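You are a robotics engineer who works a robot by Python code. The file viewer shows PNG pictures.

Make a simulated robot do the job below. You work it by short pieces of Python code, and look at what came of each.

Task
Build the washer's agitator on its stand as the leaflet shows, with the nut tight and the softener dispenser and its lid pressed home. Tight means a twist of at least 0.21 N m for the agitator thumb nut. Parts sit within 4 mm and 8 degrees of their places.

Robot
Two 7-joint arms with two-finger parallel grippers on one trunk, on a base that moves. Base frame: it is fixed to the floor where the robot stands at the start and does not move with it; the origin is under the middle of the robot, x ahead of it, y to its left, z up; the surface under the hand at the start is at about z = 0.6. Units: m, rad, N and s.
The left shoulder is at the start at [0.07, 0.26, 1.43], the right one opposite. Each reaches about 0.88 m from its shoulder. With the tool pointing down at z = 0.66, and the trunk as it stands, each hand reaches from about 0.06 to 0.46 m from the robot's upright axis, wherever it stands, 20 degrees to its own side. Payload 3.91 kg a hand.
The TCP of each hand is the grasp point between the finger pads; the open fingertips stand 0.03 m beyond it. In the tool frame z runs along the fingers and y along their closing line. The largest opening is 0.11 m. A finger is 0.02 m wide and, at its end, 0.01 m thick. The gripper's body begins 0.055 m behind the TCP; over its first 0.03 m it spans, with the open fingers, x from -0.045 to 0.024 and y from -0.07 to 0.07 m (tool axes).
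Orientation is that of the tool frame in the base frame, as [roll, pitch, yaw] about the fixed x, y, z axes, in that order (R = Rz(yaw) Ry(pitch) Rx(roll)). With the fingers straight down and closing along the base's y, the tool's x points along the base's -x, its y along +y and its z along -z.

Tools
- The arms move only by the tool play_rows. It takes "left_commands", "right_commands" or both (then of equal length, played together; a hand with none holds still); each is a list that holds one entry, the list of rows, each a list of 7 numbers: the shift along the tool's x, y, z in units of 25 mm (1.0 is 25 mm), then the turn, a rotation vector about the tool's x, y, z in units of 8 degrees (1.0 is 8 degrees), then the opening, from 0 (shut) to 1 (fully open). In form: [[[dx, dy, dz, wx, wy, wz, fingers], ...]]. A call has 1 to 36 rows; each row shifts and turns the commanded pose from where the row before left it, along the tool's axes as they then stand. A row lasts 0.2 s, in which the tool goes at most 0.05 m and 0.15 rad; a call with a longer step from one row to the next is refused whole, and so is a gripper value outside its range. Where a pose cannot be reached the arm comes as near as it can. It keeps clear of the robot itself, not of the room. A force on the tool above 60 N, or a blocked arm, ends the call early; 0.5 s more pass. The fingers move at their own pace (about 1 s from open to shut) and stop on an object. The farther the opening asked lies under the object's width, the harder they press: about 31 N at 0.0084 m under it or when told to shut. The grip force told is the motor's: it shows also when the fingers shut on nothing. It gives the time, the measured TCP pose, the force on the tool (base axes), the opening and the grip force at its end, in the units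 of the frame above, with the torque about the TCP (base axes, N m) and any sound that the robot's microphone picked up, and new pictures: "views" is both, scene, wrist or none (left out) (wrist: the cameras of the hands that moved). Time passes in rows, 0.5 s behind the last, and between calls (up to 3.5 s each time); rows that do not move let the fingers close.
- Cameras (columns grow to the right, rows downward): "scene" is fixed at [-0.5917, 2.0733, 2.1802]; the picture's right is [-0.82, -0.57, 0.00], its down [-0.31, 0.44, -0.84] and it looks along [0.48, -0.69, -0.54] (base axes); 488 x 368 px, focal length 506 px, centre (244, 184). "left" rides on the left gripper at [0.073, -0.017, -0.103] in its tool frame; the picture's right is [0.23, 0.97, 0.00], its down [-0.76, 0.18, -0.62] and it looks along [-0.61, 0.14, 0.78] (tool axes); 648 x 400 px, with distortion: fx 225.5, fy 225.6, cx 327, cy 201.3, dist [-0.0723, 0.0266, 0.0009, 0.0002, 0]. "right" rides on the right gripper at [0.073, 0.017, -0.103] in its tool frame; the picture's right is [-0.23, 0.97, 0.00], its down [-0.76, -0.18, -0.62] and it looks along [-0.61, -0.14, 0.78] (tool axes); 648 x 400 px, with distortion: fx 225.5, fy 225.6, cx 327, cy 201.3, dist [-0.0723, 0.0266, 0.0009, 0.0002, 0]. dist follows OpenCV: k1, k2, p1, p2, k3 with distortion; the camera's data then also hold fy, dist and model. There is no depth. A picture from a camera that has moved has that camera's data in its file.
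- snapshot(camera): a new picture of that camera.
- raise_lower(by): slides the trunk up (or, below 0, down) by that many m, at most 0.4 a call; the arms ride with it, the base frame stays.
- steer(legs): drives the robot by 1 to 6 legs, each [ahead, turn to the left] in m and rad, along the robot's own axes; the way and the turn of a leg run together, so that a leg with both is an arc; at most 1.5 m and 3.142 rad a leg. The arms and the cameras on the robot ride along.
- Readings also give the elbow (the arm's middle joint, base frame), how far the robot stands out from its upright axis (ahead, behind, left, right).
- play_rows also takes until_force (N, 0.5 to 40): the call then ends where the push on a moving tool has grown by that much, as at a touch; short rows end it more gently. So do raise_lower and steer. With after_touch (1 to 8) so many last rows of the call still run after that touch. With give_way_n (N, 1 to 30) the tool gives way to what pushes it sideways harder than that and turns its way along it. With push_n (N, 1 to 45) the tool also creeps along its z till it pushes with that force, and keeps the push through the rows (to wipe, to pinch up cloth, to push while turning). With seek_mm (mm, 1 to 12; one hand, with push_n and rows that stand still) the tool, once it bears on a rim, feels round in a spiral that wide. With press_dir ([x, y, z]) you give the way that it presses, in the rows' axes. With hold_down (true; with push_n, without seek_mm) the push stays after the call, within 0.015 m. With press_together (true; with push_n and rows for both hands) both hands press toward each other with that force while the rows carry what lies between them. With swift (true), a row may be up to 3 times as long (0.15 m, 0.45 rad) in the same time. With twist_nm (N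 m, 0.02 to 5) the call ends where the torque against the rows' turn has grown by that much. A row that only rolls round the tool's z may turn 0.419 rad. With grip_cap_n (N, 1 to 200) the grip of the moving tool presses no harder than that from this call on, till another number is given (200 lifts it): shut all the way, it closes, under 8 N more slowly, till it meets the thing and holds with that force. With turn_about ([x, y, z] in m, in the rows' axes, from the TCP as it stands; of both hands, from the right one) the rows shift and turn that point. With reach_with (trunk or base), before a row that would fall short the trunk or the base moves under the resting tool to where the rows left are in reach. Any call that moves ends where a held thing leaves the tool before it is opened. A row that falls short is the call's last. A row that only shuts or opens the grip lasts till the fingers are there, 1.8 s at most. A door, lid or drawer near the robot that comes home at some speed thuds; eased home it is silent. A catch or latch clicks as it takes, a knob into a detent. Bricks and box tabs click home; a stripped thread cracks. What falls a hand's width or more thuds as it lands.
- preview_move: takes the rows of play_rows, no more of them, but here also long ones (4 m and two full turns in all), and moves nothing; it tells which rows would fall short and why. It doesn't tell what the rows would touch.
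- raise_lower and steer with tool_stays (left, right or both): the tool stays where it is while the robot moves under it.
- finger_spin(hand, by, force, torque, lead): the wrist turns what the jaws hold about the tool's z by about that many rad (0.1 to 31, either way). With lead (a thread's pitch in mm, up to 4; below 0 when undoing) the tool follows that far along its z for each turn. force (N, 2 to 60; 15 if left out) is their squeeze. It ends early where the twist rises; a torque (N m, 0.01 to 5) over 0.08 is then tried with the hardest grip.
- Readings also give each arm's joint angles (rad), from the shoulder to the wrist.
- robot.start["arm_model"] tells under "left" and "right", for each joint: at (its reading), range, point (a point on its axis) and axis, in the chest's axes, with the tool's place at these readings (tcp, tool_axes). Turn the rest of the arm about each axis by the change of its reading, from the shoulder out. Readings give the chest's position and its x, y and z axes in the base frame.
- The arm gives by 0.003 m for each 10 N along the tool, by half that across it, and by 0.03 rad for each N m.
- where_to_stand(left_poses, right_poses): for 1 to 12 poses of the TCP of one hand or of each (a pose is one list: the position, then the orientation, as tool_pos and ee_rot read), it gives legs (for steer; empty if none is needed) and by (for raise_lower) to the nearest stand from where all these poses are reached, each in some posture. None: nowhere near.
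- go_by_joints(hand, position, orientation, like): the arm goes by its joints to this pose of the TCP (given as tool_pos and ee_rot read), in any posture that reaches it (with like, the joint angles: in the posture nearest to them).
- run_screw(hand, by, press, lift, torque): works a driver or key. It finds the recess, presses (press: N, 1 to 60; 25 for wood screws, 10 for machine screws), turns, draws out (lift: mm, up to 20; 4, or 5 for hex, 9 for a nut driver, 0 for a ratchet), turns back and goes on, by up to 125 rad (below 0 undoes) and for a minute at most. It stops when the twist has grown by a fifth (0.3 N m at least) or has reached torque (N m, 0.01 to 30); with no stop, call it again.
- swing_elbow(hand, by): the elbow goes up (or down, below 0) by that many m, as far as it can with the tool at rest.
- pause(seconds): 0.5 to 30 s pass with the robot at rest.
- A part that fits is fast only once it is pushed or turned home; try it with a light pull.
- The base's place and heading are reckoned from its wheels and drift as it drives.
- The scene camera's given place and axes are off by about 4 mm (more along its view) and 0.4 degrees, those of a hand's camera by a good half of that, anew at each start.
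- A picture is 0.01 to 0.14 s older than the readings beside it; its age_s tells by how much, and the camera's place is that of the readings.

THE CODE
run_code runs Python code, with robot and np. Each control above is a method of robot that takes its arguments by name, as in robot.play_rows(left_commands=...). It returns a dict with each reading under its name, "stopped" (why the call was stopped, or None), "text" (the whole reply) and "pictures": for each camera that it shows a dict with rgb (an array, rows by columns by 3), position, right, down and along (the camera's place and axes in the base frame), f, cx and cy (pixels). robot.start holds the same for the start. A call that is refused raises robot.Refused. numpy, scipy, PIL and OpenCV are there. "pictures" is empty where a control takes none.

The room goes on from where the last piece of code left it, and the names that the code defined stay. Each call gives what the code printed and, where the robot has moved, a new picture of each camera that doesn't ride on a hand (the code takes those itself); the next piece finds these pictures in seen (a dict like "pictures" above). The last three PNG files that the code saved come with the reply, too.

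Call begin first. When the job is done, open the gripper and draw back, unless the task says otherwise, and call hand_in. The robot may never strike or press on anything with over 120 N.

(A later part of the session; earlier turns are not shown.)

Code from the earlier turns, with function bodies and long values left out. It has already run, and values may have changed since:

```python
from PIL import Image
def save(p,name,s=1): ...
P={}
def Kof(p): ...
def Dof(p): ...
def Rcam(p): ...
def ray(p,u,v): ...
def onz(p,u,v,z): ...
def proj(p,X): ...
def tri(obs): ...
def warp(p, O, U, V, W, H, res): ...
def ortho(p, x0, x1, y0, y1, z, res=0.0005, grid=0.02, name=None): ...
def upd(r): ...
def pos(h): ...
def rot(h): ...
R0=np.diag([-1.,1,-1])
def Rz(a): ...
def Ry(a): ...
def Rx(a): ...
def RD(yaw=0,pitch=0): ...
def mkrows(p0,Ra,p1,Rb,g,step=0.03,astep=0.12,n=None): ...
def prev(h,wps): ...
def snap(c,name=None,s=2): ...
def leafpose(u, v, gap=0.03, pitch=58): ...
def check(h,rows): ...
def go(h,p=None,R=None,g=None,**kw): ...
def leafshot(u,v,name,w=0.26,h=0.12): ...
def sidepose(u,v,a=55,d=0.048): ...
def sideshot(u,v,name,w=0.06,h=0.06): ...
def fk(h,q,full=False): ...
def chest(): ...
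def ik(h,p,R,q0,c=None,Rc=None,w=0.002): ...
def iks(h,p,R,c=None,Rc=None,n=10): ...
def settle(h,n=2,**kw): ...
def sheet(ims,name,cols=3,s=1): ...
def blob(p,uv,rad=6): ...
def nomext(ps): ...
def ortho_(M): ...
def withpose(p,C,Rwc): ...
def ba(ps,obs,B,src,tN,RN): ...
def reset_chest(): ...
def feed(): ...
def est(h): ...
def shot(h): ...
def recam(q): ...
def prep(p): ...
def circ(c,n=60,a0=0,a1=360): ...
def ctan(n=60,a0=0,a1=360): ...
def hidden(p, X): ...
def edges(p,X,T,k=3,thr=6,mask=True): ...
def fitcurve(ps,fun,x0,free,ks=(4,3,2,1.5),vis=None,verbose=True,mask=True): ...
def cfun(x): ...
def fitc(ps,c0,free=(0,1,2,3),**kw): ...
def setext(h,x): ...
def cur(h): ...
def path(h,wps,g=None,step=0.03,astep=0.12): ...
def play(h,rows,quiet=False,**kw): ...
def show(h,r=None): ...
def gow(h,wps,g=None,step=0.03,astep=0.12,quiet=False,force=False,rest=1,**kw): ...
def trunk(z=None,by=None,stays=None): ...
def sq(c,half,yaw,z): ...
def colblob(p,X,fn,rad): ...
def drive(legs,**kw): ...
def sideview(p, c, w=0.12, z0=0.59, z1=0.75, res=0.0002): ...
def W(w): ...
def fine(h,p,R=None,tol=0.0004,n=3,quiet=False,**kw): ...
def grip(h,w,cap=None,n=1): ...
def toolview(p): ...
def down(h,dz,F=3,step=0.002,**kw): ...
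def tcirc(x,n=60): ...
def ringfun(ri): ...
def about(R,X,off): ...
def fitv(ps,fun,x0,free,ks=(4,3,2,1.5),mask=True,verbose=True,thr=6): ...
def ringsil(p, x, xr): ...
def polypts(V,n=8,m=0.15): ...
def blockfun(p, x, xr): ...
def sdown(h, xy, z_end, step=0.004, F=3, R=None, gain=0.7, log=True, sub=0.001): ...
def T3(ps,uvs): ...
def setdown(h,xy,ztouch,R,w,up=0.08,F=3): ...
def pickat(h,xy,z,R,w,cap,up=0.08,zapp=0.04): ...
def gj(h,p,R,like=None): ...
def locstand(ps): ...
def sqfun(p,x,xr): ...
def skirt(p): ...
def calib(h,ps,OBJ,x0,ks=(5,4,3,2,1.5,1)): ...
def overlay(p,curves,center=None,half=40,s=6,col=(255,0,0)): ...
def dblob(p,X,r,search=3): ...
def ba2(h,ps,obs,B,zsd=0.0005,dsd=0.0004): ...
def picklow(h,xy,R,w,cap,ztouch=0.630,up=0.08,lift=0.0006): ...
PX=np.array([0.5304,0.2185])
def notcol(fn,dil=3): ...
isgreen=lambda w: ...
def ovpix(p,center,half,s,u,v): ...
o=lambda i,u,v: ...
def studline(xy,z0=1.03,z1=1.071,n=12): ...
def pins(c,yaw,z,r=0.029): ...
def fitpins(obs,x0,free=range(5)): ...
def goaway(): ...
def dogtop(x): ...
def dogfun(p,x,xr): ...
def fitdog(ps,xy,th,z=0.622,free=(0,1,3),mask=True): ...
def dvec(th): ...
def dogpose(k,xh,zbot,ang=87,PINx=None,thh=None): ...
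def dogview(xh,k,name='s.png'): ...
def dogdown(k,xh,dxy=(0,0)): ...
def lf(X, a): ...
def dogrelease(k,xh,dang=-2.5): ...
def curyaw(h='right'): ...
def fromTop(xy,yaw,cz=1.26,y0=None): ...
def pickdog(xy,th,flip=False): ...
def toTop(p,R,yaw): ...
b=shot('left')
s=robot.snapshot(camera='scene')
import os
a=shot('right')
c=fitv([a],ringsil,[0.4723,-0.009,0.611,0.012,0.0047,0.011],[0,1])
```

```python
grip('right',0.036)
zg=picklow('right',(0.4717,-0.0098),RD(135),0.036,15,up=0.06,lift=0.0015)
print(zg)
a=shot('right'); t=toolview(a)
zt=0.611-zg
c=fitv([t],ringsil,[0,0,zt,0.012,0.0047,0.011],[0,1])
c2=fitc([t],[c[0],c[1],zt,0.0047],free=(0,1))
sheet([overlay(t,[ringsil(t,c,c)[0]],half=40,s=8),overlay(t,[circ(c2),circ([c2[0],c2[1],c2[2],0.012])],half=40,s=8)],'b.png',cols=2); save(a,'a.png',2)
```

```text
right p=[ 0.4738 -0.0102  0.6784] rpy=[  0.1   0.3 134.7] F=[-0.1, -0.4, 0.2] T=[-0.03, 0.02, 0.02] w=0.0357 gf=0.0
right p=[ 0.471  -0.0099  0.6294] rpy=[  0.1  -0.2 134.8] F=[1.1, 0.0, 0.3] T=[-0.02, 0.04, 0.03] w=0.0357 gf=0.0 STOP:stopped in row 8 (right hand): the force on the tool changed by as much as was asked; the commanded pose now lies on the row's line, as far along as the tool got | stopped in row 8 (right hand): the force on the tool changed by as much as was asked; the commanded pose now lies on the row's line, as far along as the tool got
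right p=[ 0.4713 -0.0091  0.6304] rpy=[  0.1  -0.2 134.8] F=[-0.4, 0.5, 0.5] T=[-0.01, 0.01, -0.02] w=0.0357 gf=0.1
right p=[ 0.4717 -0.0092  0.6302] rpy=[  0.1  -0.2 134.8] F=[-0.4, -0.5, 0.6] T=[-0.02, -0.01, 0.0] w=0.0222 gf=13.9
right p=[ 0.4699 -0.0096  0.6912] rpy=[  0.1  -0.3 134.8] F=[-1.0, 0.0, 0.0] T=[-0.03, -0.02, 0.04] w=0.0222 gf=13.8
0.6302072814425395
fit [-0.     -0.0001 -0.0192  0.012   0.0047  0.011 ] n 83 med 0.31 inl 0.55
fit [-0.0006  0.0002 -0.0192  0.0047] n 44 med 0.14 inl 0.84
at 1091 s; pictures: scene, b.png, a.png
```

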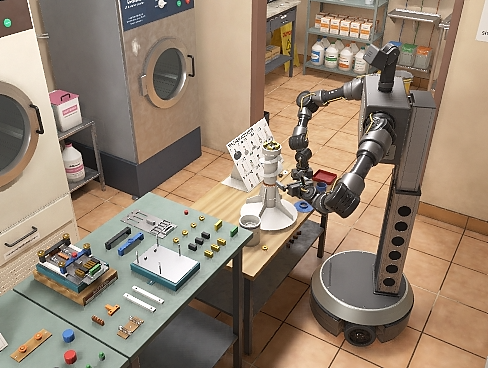

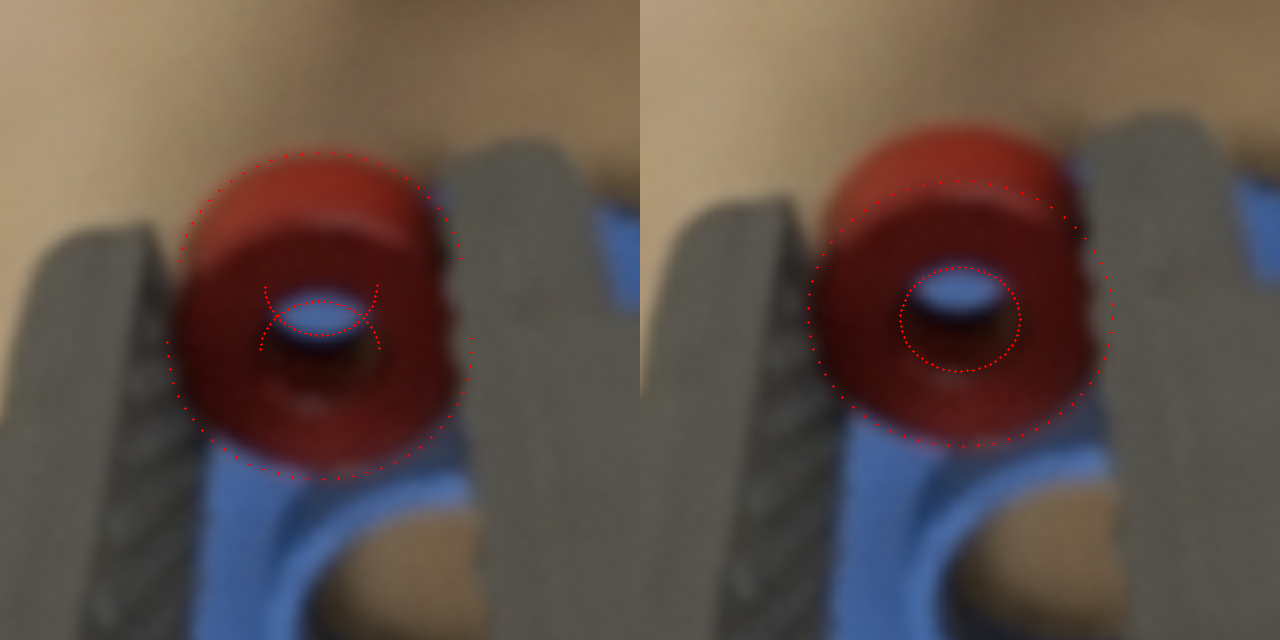

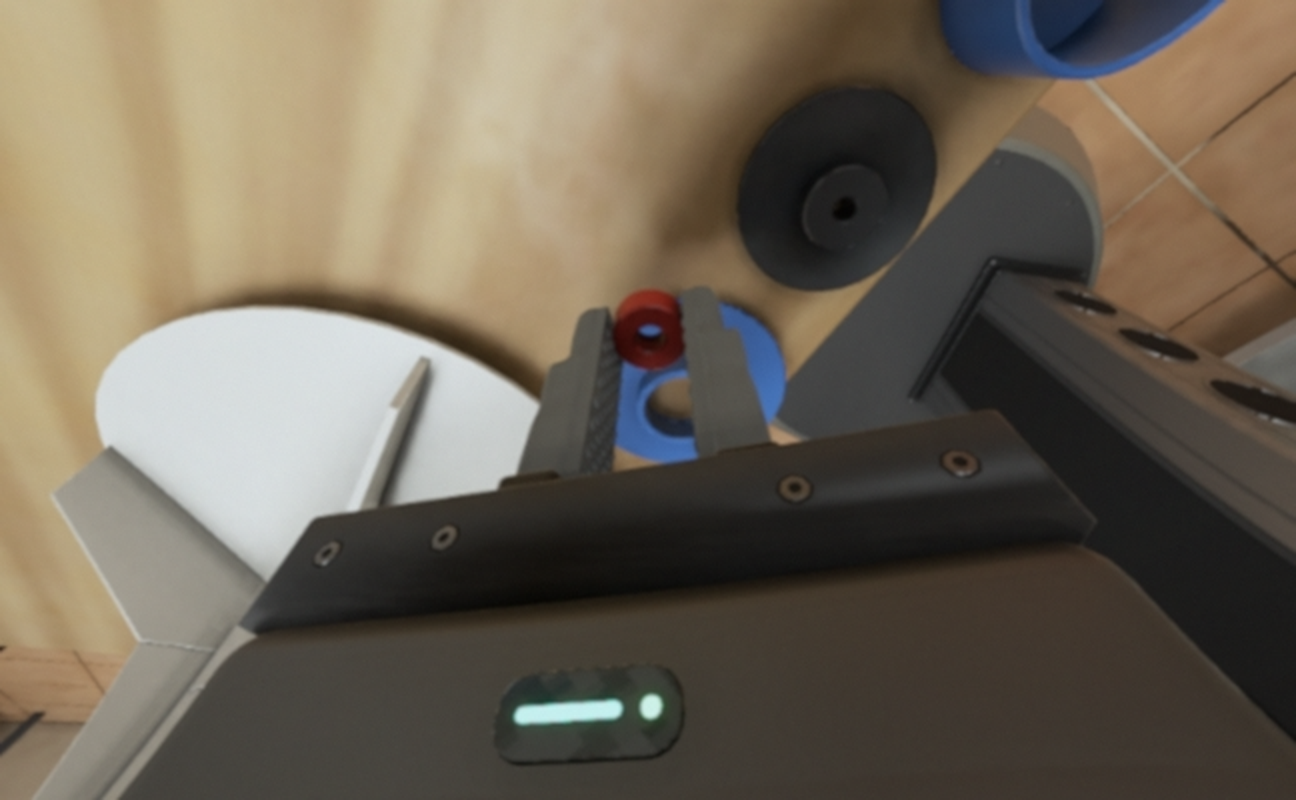

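```python
c=fitv([t],ringsil,[0,0,zt,0.0113,0.0047,0.011],[0,1,3,4,5])
toTop(PX,RD(150),150)
fine('right',[*PX,1.115],RD(150),tol=0.0005)
a=shot('right'); b=shot('left')
def two(a,b,curves,cen,ha=40,hb=40,name='b.png'):
    sheet([overlay(a,curves,center=cen,half=ha,s=640/(2*ha)),overlay(b,curves,center=cen,half=hb,s=640/(2*hb))],name,cols=2)
def held(h,v): p,R=est(h); return p+R@R0.T@np.array(v,float)
hp=held('right',[c[0],c[1],zt]); print(hp)
two(a,b,[studline(PX),circ([*PX,1.071,0.00375],24)],[*PX,1.075])
save(a,'a.png',2)
```

```text
fit [-0.0011  0.0002 -0.0192  0.0122  0.0042  0.0078] n 85 med 0.09 inl 0.93
chest z 1.3986
right p=[0.5298 0.2191 1.1149] rpy=[ -0.3  -0.2 150. ] F=[0.3, 1.2, -0.7] T=[0.0, 0.01, -0.06] w=0.0222 gf=13.7
[0.5306 0.2185 1.0957]
at 1103 s; pictures: scene, b.png, a.png
```

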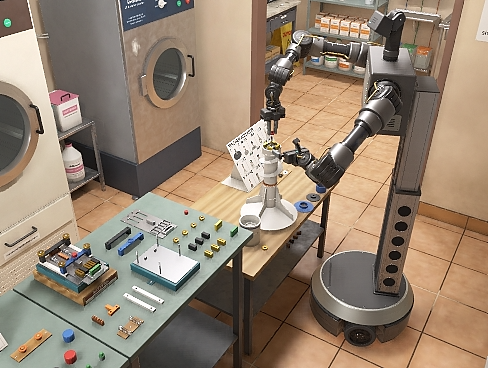

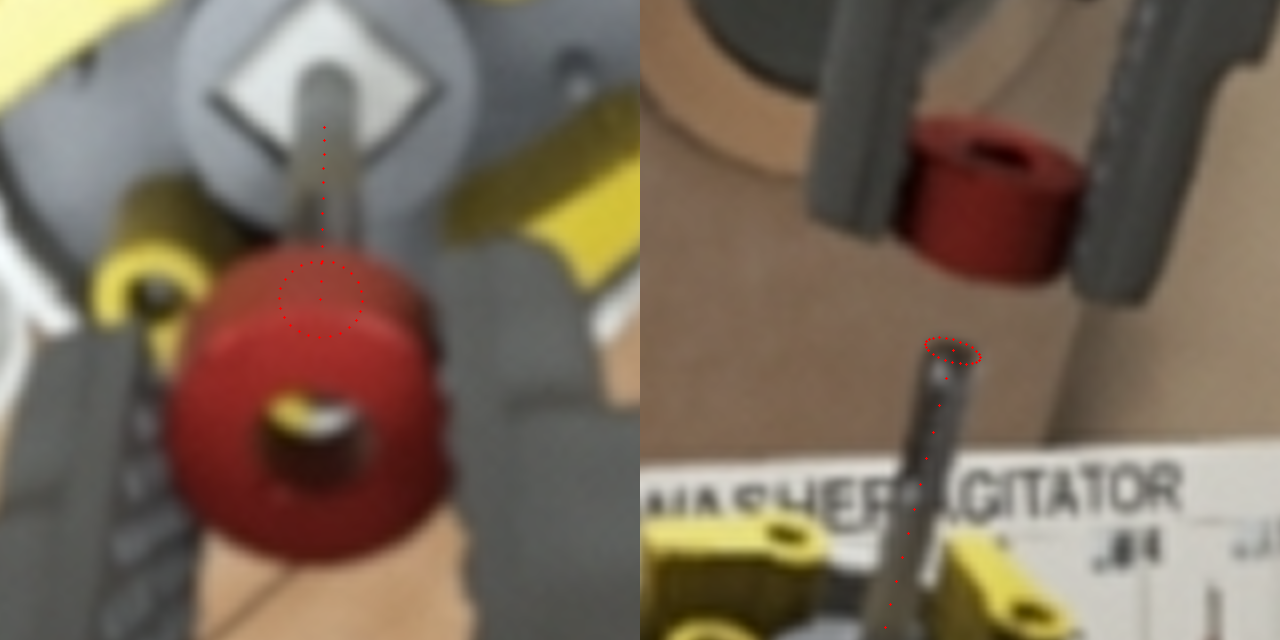

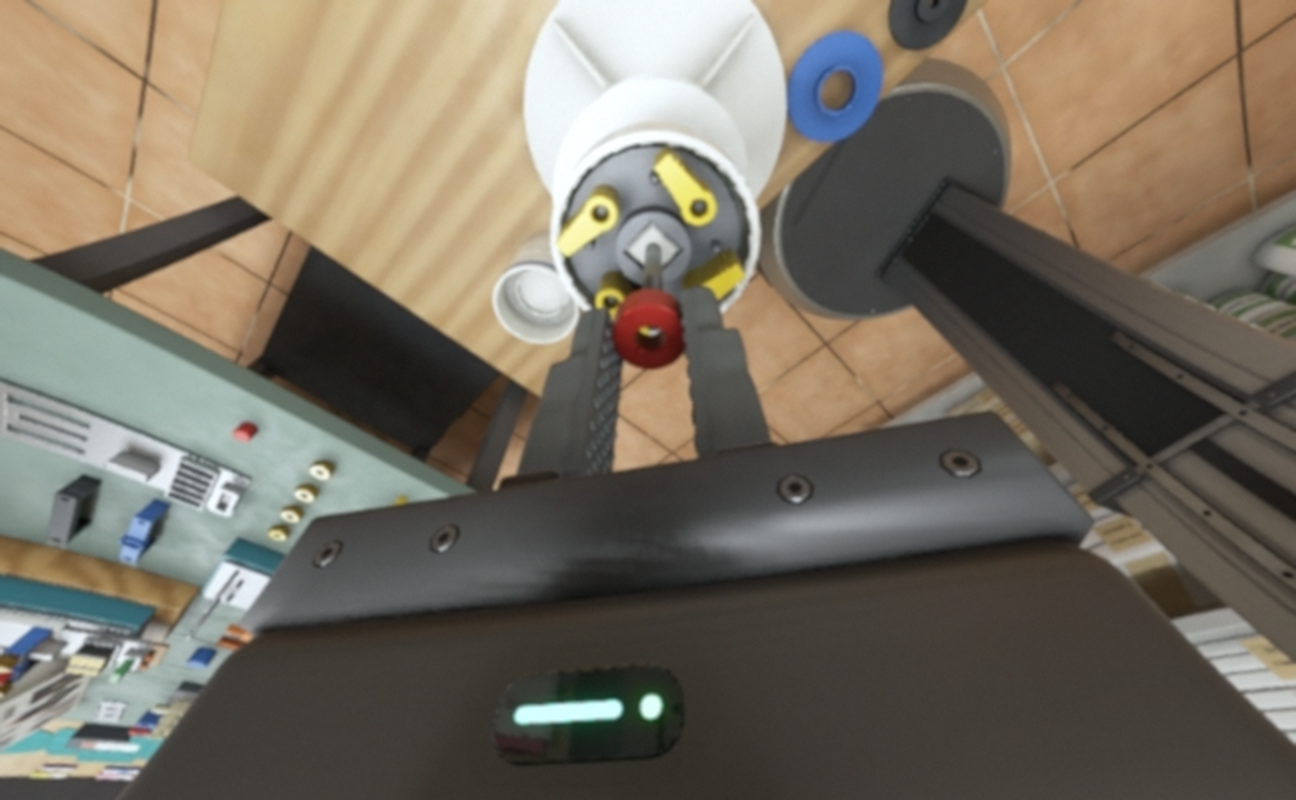

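```python
def studsil(p,x,xr,z0=1.035,z1=1.068):
    d=np.array(p['position'][:2])-xr[:2]; d/=np.linalg.norm(d); u=np.array([-d[1],d[0]])
    zs=np.linspace(xr[4],xr[5],20); X=[]
    for s in (1,-1): X+= [[*(x[:2]+s*x[3]*u),z] for z in zs]
    return np.array(X),np.tile([0,0,1.0],(len(X),1))
sp=fitv([a,b],ringsil,[hp[0],hp[1],hp[2],0.0118,-1,0.011],[0,1,2,3,5],mask=False)
st_b=fitv([b],studsil,[*PX,1.071,0.00375,1.045,1.068],[0,1,3],mask=False)
st_a=fitv([a],studsil,[*PX,1.071,0.00375,1.022,1.05],[0,1,3],mask=False)
hub=fitc([a],[*PX,1.019,0.0168],free=(0,1),vis=lambda p,X,x: ((X[:,:2]-x[:2])@np.array([0.866,-0.5]))>-0.008)
u=np.array([0.5,0.866]); v=np.array([0.866,-0.5])
for n,x in [('sp',sp),('stb',st_b),('sta',st_a),('hub',hub),('hp',hp)]: print(n,np.round(1000*(x[:2]-PX)@u,2),np.round(1000*(x[:2]-PX)@v,2))
sheet([overlay(a,[ringsil(a,sp,sp)[0],studsil(a,st_a,st_a)[0],circ(hub),circ([*sp[:3],0.0045])],center=[*PX,1.06],half=45,s=7),overlay(b,[ringsil(b,sp,sp)[0],studsil(b,st_b,st_b)[0],circ([*sp[:3],0.0045])],center=[*PX,1.075],half=45,s=7)],'b.png',cols=2)
```

```text
fit [ 0.5303  0.2191  1.0952  0.0118 -1.      0.0107] n 112 med 0.16 inl 0.81
numpy/_core/fromnumeric.py:3860: RuntimeWarning: Mean of empty slice.
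  return _methods._mean(a, axis=axis, dtype=dtype,
numpy/_core/_methods.py:144: RuntimeWarning: invalid value encountered in scalar divide
  ret = ret.dtype.type(ret / rcount)
code42:12: RuntimeWarning: Mean of empty slice.
  if verbose: print('fit',x,'n',len(s.fun),'med',np.median(np.abs(s.fun)).round(2),'inl',(np.abs(s.fun)<0.5).mean().round(2))
fit [ 0.3106  0.3724  1.071  -0.0003  1.045   1.068 ] n 0 med nan inl nan
fit [ 0.6835  0.0683  1.071  -0.0079  1.022   1.05  ] n 1 med 0.0 inl 1.0
fit [0.5303 0.2186 1.019  0.0168] n 39 med 0.12 inl 0.95
sp 0.49 -0.34
stb 23.31 -267.32
sta -53.5 207.71
hub -0.01 -0.15
hp 0.08 0.22
at 1103 s; pictures: b.png
```

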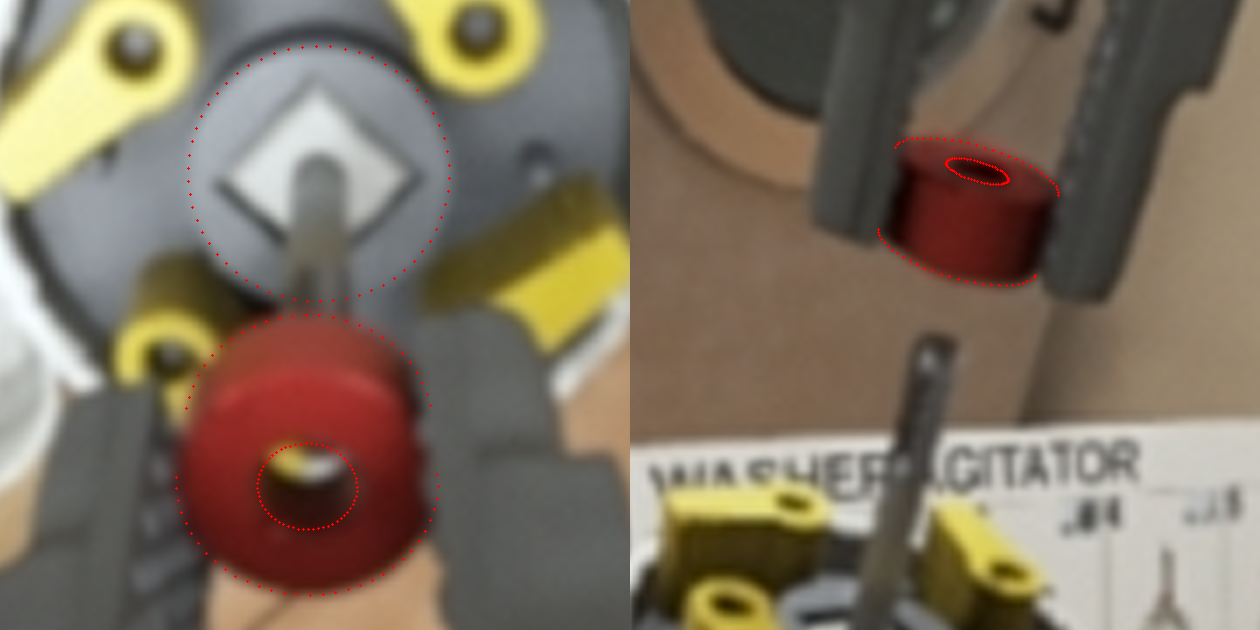

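```python
tg=(0.5298,0.2186)
fine('right',[*tg,1.1055],RD(150),tol=0.0004)
r=sdown('right',tg,1.092,step=0.002,F=2,R=RD(150),sub=0.0007)
a=shot('right'); b=shot('left'); two(a,b,[studline(PX)],[*PX,1.065])
```

```text
right p=[0.53   0.2188 1.1054] rpy=[  0.    0.2 150. ] F=[-0.2, -0.1, 0.6] T=[-0.01, 0.02, -0.03] w=0.0222 gf=13.4
[  -0.4    0.2 1104.3] [   0.1    0.2 1100.8] [   0.3    1.1 1098.7] [  -0.6   -0.1 1095.9] [  -0.6   -0.8 1094.2] [  -0.3   -0.2 1092.8] [   0.8   -0.3 1092.6] [  -0.2    0.5 1090.3] 
right p=[0.5296 0.2191 1.0903] rpy=[ -0.2  -0.3 150. ] F=[-0.9, 0.1, 0.6] T=[0.0, -0.02, 0.02] w=0.0222 gf=13.6
at 1112 s; pictures: scene, b.png
```

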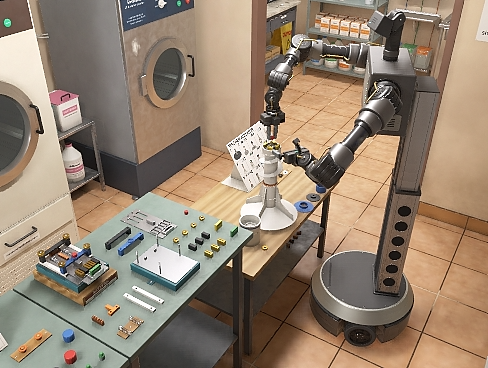

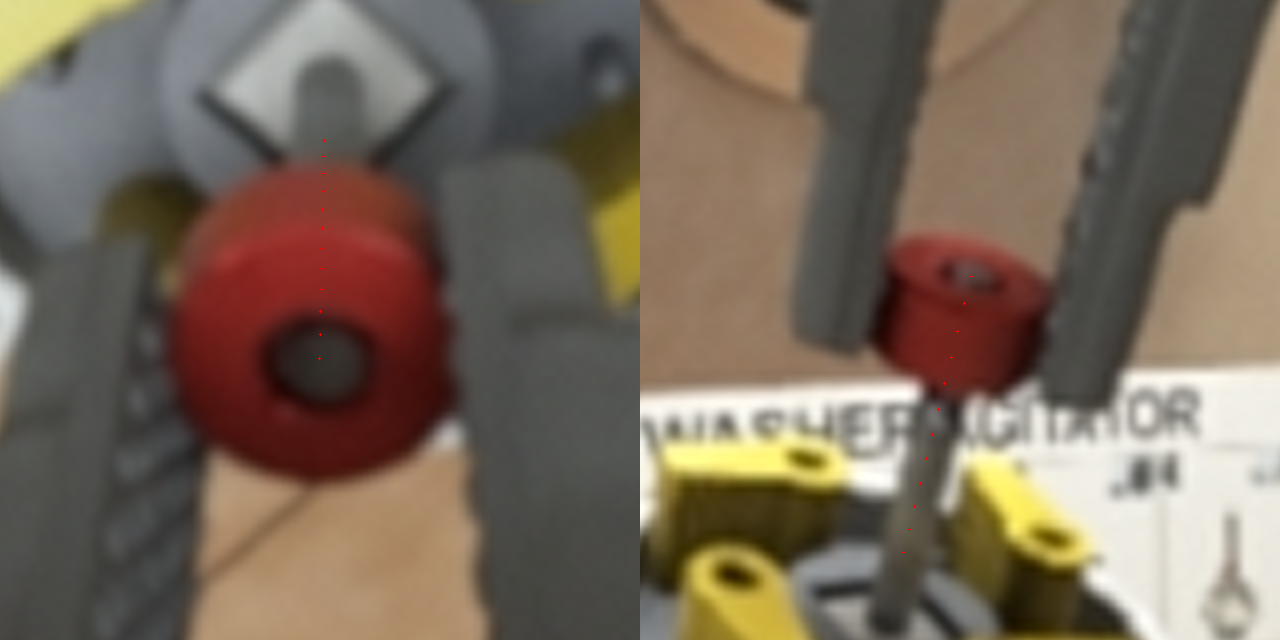

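```python
r=sdown('right',tg,1.0625,step=0.004,F=3,R=RD(150),sub=0.001)
a=shot('right'); b=shot('left'); two(a,b,[studline(PX)],[*PX,1.04])
```

```text
[   0.3   -0.3 1088.3] [  -0.9   -0.1 1083.5] [  -0.1    0.5 1079.7] [   0.1   -0.3 1074.9] [   0.2   -0.8 1071. ] [   0.2    0.8 1067.2] [  -1.6    0.7 1063.3] [   0.5    0.6 1062.6] 
right p=[0.5303 0.2192 1.0626] rpy=[  0.    0.2 149.9] F=[-0.3, -0.5, -0.1] T=[-0.04, -0.03, -0.04] w=0.0222 gf=13.9
at 1123 s; pictures: scene, b.png
```

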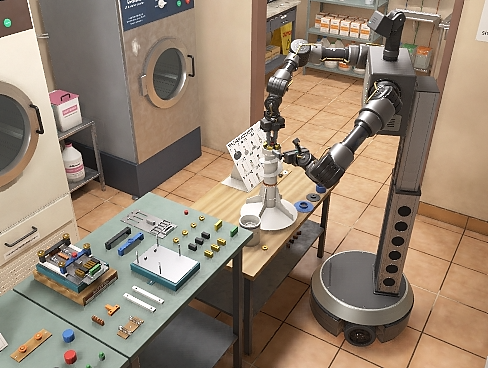

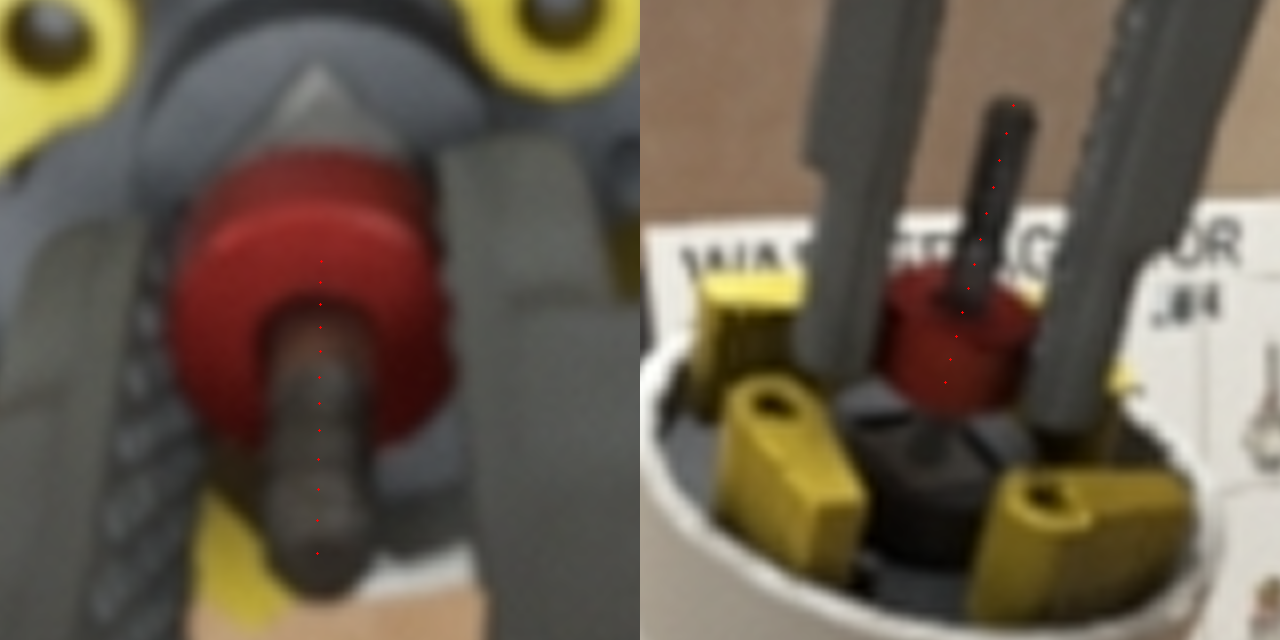

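```python
grip('right',0.032)
go('right',[*PX,1.11],RD(150),step=0.01,rest=1,quiet=True); grip('right',0.09)
a=shot('right'); b=shot('left')
sp=fitv([a,b],ringsil,[*PX,1.030,0.0116,-1,0.011],[0,1,2],mask=False,ks=(3,2,1.5))
two(a,b,[circ([*sp[:3],0.0116])],[*PX,1.035],ha=55,hb=45)
```

```text
right p=[0.5303 0.2185 1.0635] rpy=[ -0.1  -0.3 150. ] F=[0.1, 0.1, -0.6] T=[-0.01, 0.01, 0.01] w=0.0325 gf=0.0
right p=[0.5289 0.2196 1.1092] rpy=[  0.2   0.3 150.1] F=[-0.3, -0.1, 0.9] T=[0.01, 0.02, 0.01] w=0.0900 gf=0.1
fit [ 0.5303  0.2181  1.0313  0.0116 -1.      0.011 ] n 114 med 0.2 inl 0.77
at 1126 s; pictures: scene, b.png
```

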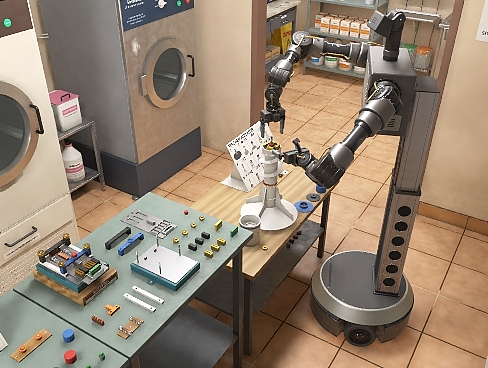

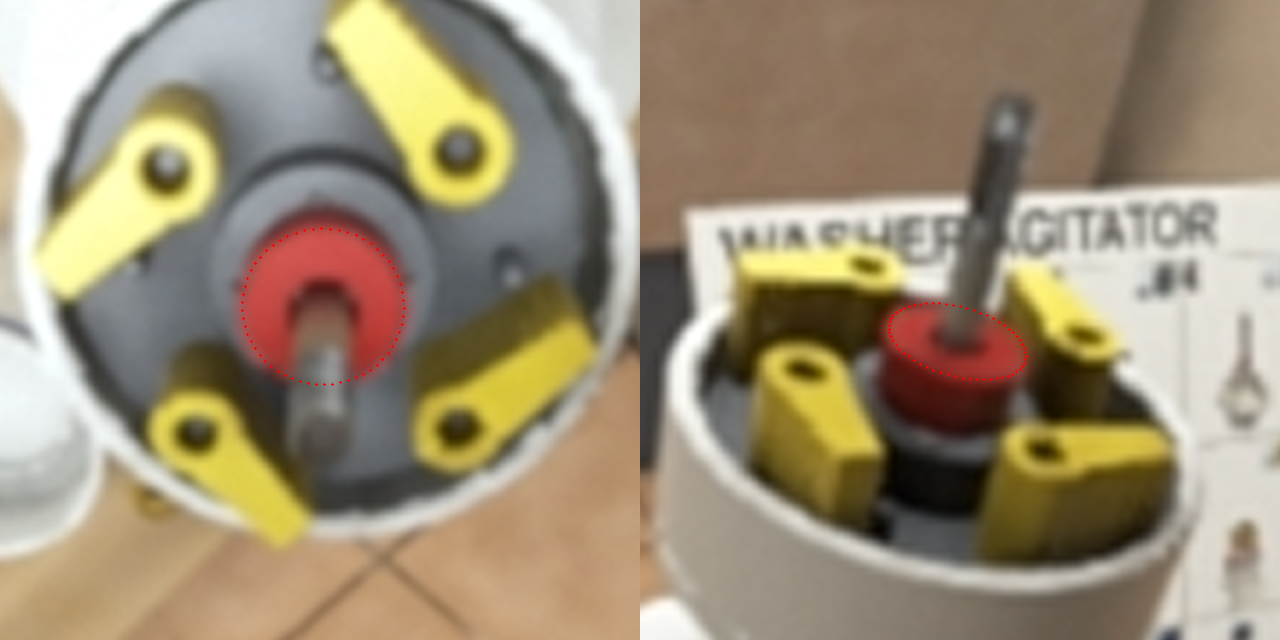

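```python
fromTop((0.420,-0.0703),135)
grip('right',0.046)
go('right',[0.420,-0.0703,0.68],RD(135),rest=3)
a=shot('right'); save(a,'a.png',2)
c=fitv([a],ringsil,[0.420,-0.0703,0.603,0.04,-1,0.003],[0,1,3])
c2=fitc([a],[c[0],c[1],0.615,0.015],free=(0,1,3)); c3=fitc([a],[c[0],c[1],0.615,0.0045],free=(0,1,3))
Image.fromarray(overlay(a,[ringsil(a,c,c)[0],circ(c2),circ(c3)],half=70,s=6)).save('b.png')
```

```text
chest z 1.2601
right p=[ 0.4185 -0.0698  0.7298] rpy=[ -0.   -0.  135.1] F=[0.6, -0.2, 0.3] T=[-0.02, 0.0, -0.02] w=0.0460 gf=0.1
right p=[ 0.4202 -0.0709  0.679 ] rpy=[  0.   -0.  135.2] F=[0.4, 0.3, -0.6] T=[0.01, -0.01, 0.0] w=0.0460 gf=0.0
fit [ 0.4198 -0.0703  0.603   0.0402 -1.      0.003 ] n 41 med 0.09 inl 1.0
fit [ 0.4196 -0.0708  0.615   0.0162] n 37 med 0.08 inl 0.89
fit [ 0.4199 -0.0704  0.615   0.0045] n 60 med 0.15 inl 1.0
at 1141 s; pictures: scene, a.png, b.png
```

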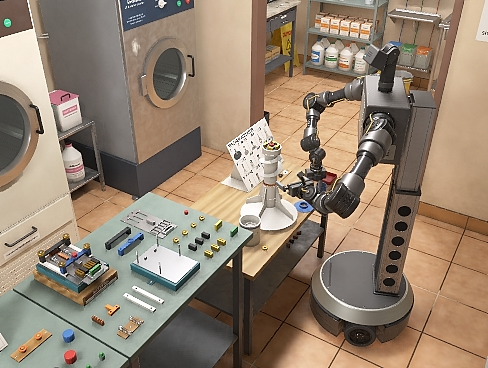

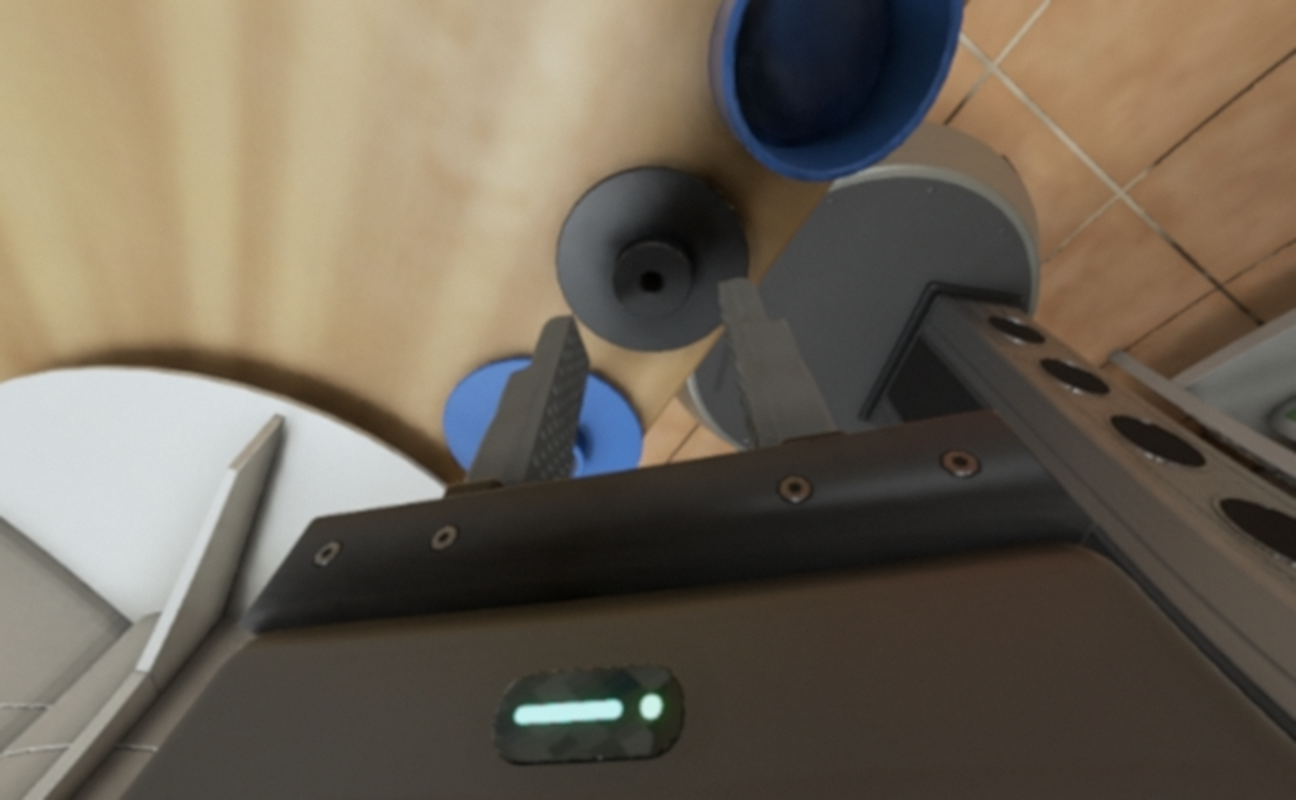

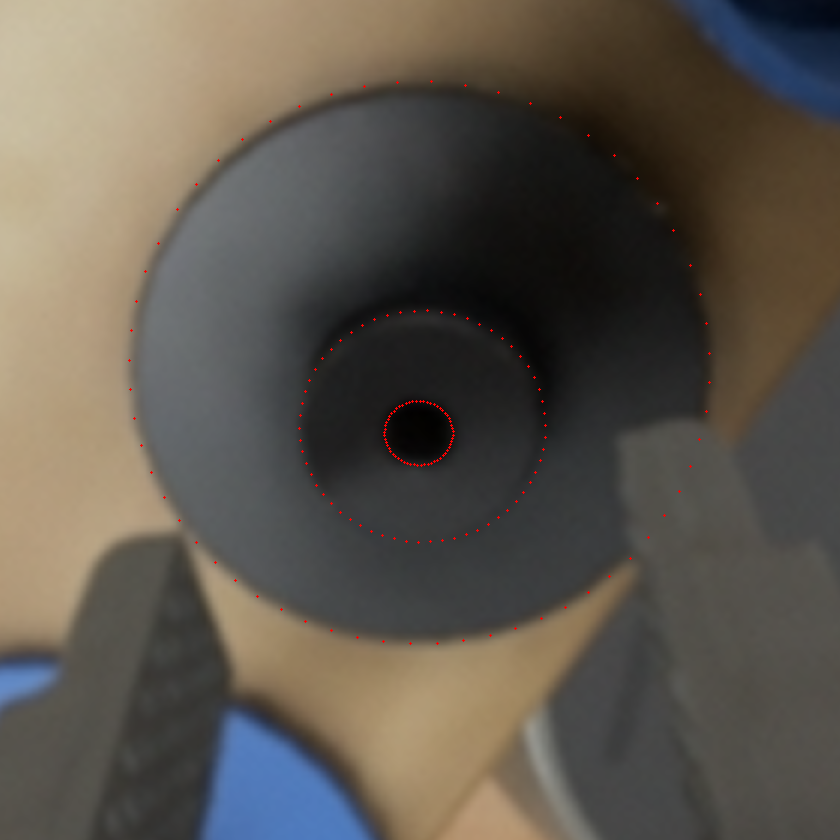

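```python
zg=picklow('right',(0.4198,-0.0704),RD(135),0.044,15,ztouch=0.633,up=0.07,lift=0.0008)
print(zg)
a=shot('right'); t=toolview(a)
zt=0.615-zg
c=fitv([t],ringsil,[0,0,zt-0.012,0.0402,-1,0.003],[0,1])
c3=fitc([t],[c[0],c[1],zt,0.0045],free=(0,1))
Image.fromarray(overlay(t,[ringsil(t,c,c)[0],circ(c3)],half=80,s=5)).save('b.png')
```

```text
right p=[ 0.4198 -0.0695  0.635 ] rpy=[  0.    0.  134.8] F=[-0.7, 1.3, 1.0] T=[0.01, -0.01, -0.01] w=0.0442 gf=0.1 STOP:stopped in row 5 (right hand): the force on the tool changed by as much as was asked; the commanded pose now lies on the row's line, as far along as the tool got | stopped in row 5 (right hand): the force on the tool changed by as much as was asked; the commanded pose now lies on the row's line, as far along as the tool got
right p=[ 0.4206 -0.07    0.6361] rpy=[  0.1   0.1 134.8] F=[-0.5, 0.4, 0.4] T=[-0.02, 0.0, 0.02] w=0.0442 gf=0.1
right p=[ 0.4215 -0.0694  0.6362] rpy=[  0.    0.1 134.7] F=[-0.2, -0.7, 0.2] T=[0.0, 0.0, 0.02] w=0.0300 gf=14.4
right p=[ 0.4206 -0.0705  0.7066] rpy=[  0.    0.  134.7] F=[-0.2, 0.0, 0.2] T=[0.01, 0.0, 0.02] w=0.0300 gf=14.3
0.6361967543256709
fit [ 0.0012 -0.0005 -0.0332  0.0402 -1.      0.003 ] n 36 med 0.23 inl 0.81
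fit [ 0.0026  0.0004 -0.0212  0.0045] n 31 med 0.36 inl 0.55
at 1150 s; pictures: scene, b.png
```

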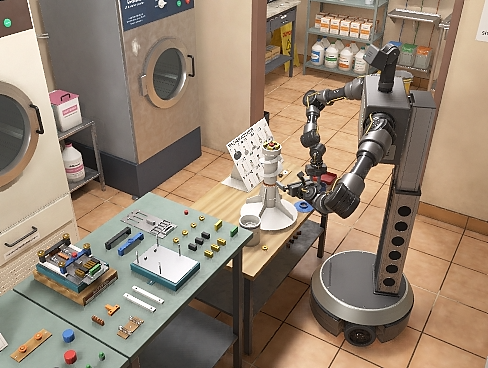

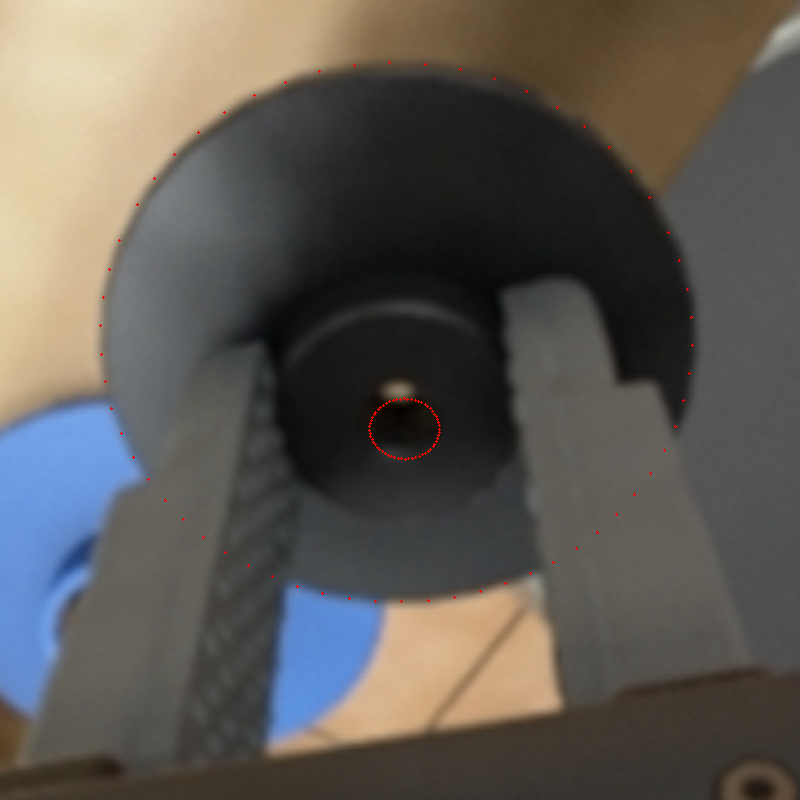

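```python
toTop(PX,RD(150),150)
fine('right',[*PX,1.122],RD(150),tol=0.0005)
a=shot('right'); b=shot('left')
hp=held('right',[0.001,0,-0.0315]); print(hp)
cp=fitv([a,b],ringsil,[hp[0],hp[1],hp[2],0.040,-1,0.005],[0,1,2,3,5],mask=False)
hb=fitv([b],ringsil,[cp[0],cp[1],cp[2]+0.010,0.015,-1,0.0],[2],mask=False)
sheet([overlay(a,[ringsil(a,cp,cp)[0],circ([*cp[:2],hb[2],0.015]),circ([*cp[:2],hb[2],0.0045])],center=[*PX,1.09],half=75,s=4.3),overlay(b,[ringsil(b,cp,cp)[0],circ([*cp[:2],hb[2],0.015]),circ([*cp[:2],hb[2],0.0045]),studline(PX)],center=[*PX,1.075],half=55,s=5.8)],'b.png',cols=2)
```

```text
chest z 1.3981
right p=[0.5314 0.2191 1.122 ] rpy=[  0.2  -0.2 150.2] F=[-1.2, -0.6, -0.5] T=[0.02, 0.0, 0.0] w=0.0300 gf=14.2
[0.5303 0.2195 1.0905]
fit [ 0.5306  0.2192  1.0894  0.0401 -1.      0.0033] n 95 med 0.2 inl 0.79
fit [ 0.5306  0.2192  1.1009  0.015  -1.      0.    ] n 54 med 0.17 inl 0.81
at 1162 s; pictures: scene, b.png
```

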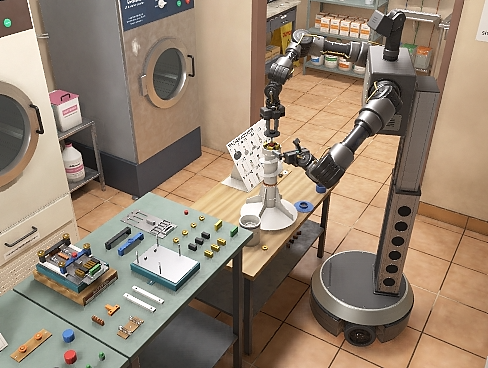

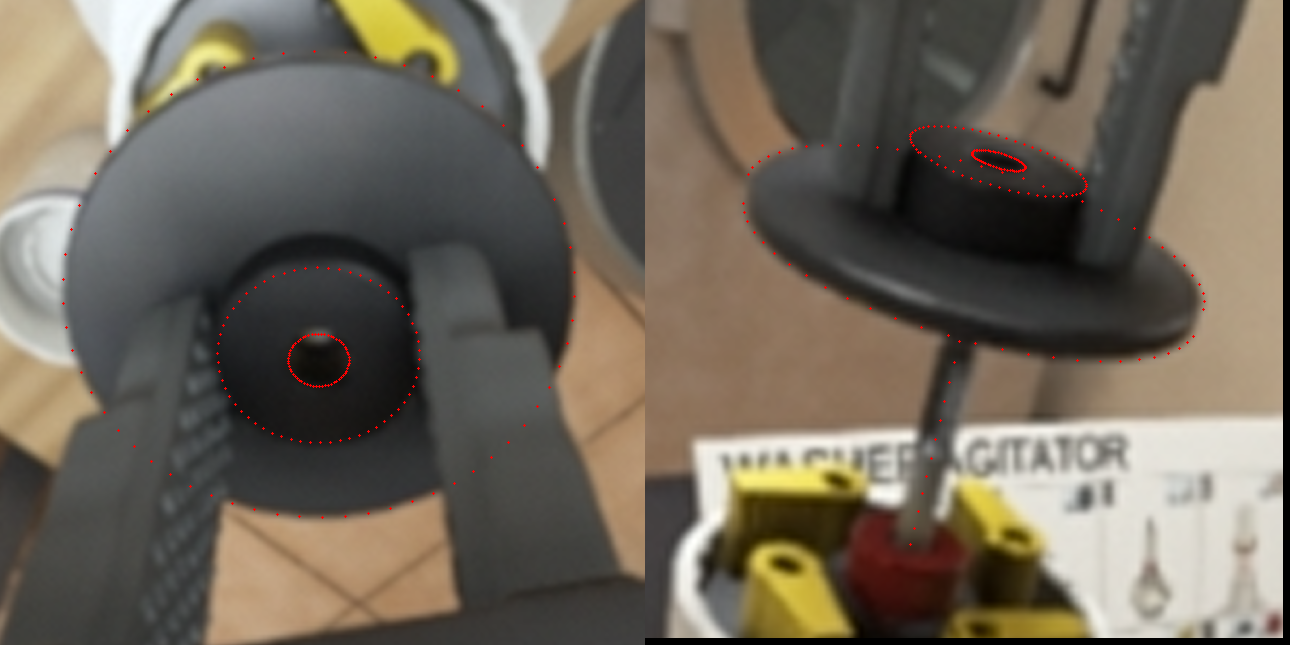

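```python
tg=(0.5311,0.2183)
fine('right',[*tg,1.1105],RD(150),tol=0.0004)
r=sdown('right',tg,1.092,step=0.002,F=2,R=RD(150),sub=0.0007)
a=shot('right'); b=shot('left'); two(a,b,[studline(PX)],[*PX,1.06],ha=70,hb=55)
```

```text
right p=[0.5298 0.2184 1.1101] rpy=[ -0.1  -0.1 149.8] F=[-0.7, 1.0, 0.3] T=[-0.01, 0.0, 0.02] w=0.0300 gf=14.4
[   0.6   -0.6 1108.8] [  -0.2   -0.  1104.8] [   0.6    0.2 1102.7] [  -0.1    0.6 1101. ] [  -0.3    0.2 1098.5] [   0.3   -0.4 1096.6] [  -0.8   -0.7 1095.2] [   0.     0.5 1092.8] [   0.5   -0.4 1092.1] 
right p=[0.5316 0.2179 1.0921] rpy=[  0.    0.  150.1] F=[-0.1, 1.1, -1.3] T=[-0.01, 0.0, 0.0] w=0.0300 gf=13.6
at 1173 s; pictures: scene, b.png
```

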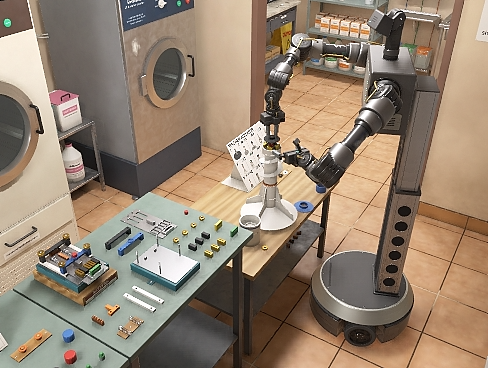

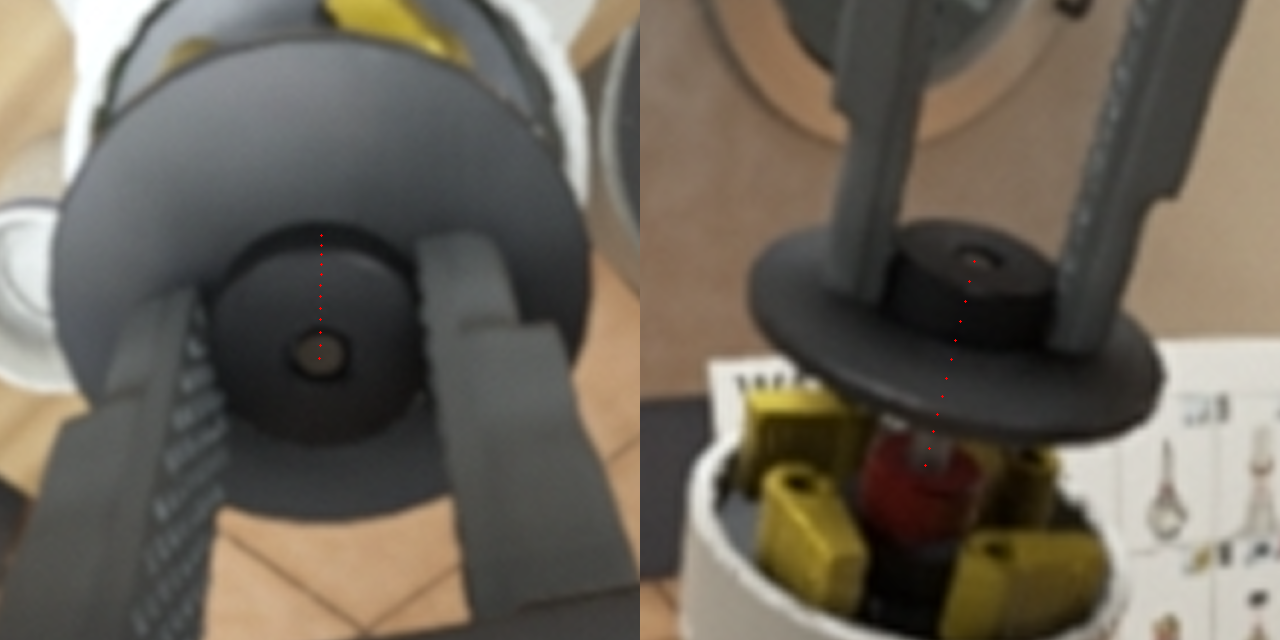

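```python
r=sdown('right',tg,1.063,step=0.004,F=2.5,R=RD(150),sub=0.001)
a=shot('right'); b=shot('left'); two(a,b,[studline(PX)],[*PX,1.04],ha=70,hb=55)
```

```text
[   0.7    0.3 1087.5] [  -1.4    0.1 1083.6] [   0.9    0.  1079.8] [  -0.     0.3 1076.1] [  -1.1    1.  1072.6] [   0.6   -0.4 1068.2] right p=[0.5318 0.218  1.0672] rpy=[  0.    0.  150.2] F=[0.1, -0.4, 0.4] T=[-0.02, -0.01, 0.05] w=0.0300 gf=13.8 STOP:stopped in row 3 (right hand): the force on the tool changed by as much as was asked; the commanded pose now lies on the row's line, as far along as the tool got | stopped in row 3 (right hand): the force on the tool changed by as much as was asked; the commanded pose now lies on the row's line, as far along as the tool got
[   0.7   -0.3 1067.2] 
right p=[0.5318 0.218  1.0672] rpy=[  0.    0.  150.2] F=[0.1, -0.4, 0.4] T=[-0.02, -0.01, 0.05] w=0.0300 gf=13.8
at 1182 s; pictures: scene, b.png
```

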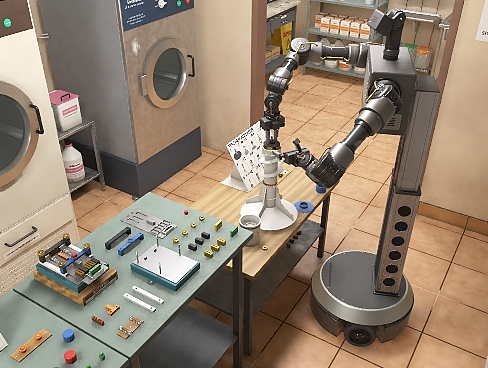

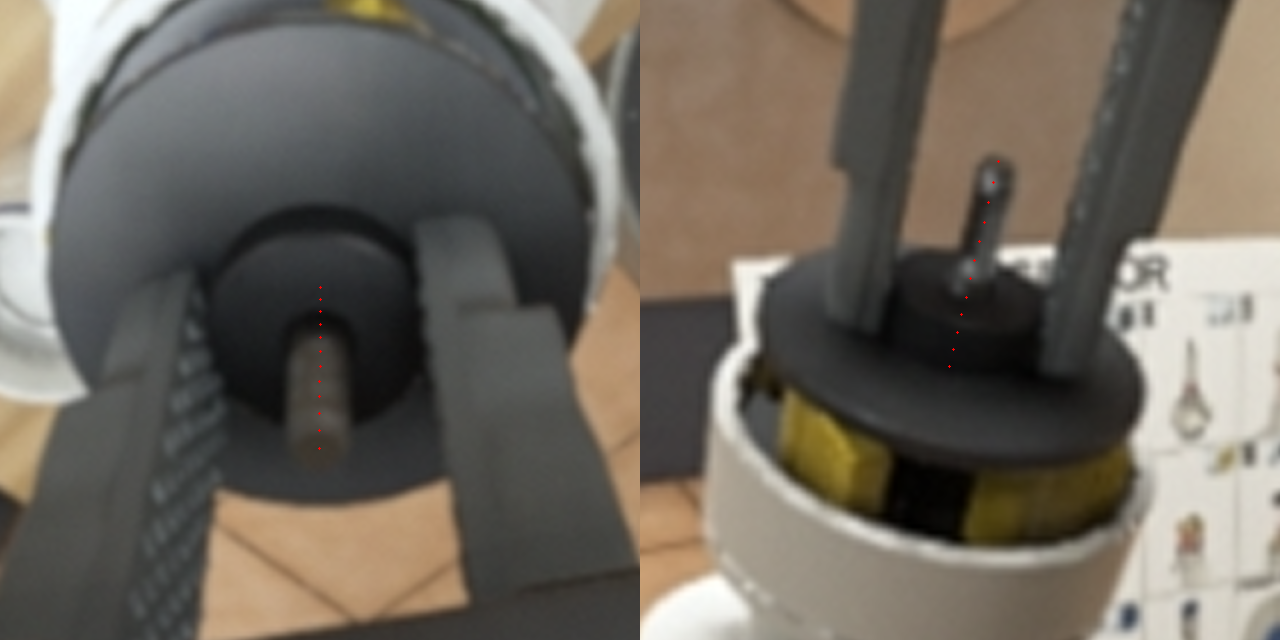

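```python
grip('right',0.044)
go('right',[*PX,1.115],RD(150),step=0.01,rest=1,quiet=True); grip('right',0.10)
a=shot('right'); b=shot('left')
cp=fitv([a,b],ringsil,[*PX,1.0345,0.040,-1,0.0035],[0,1,2],mask=False,ks=(3,2,1.5))
two(a,b,[circ([*cp[:3],0.04]),circ([*cp[:2],1.046,0.015])],[*PX,1.04],ha=65,hb=55,name='c.png')
fromTop((0.66,-0.17),90)
V=[]
for yaw,off in [(90,[0.675,-0.17,0.70])]:
    go('right',off,RD(yaw),rest=3,quiet=True); V.append(shot('right'))
save(V[0],'a.png',2)
```

```text
right p=[0.5313 0.2185 1.0673] rpy=[  0.   -0.  150.2] F=[0.0, -0.1, -0.1] T=[-0.01, 0.02, 0.0] w=0.0441 gf=0.0
right p=[0.5289 0.2178 1.1163] rpy=[  0.1  -0.  149.7] F=[0.4, -0.3, 0.8] T=[0.02, 0.01, -0.01] w=0.1004 gf=0.0
fit [ 0.5309  0.218   1.0354  0.04   -1.      0.0035] n 114 med 0.34 inl 0.61
chest z 1.2636
at 1197 s; pictures: scene, c.png, a.png
```

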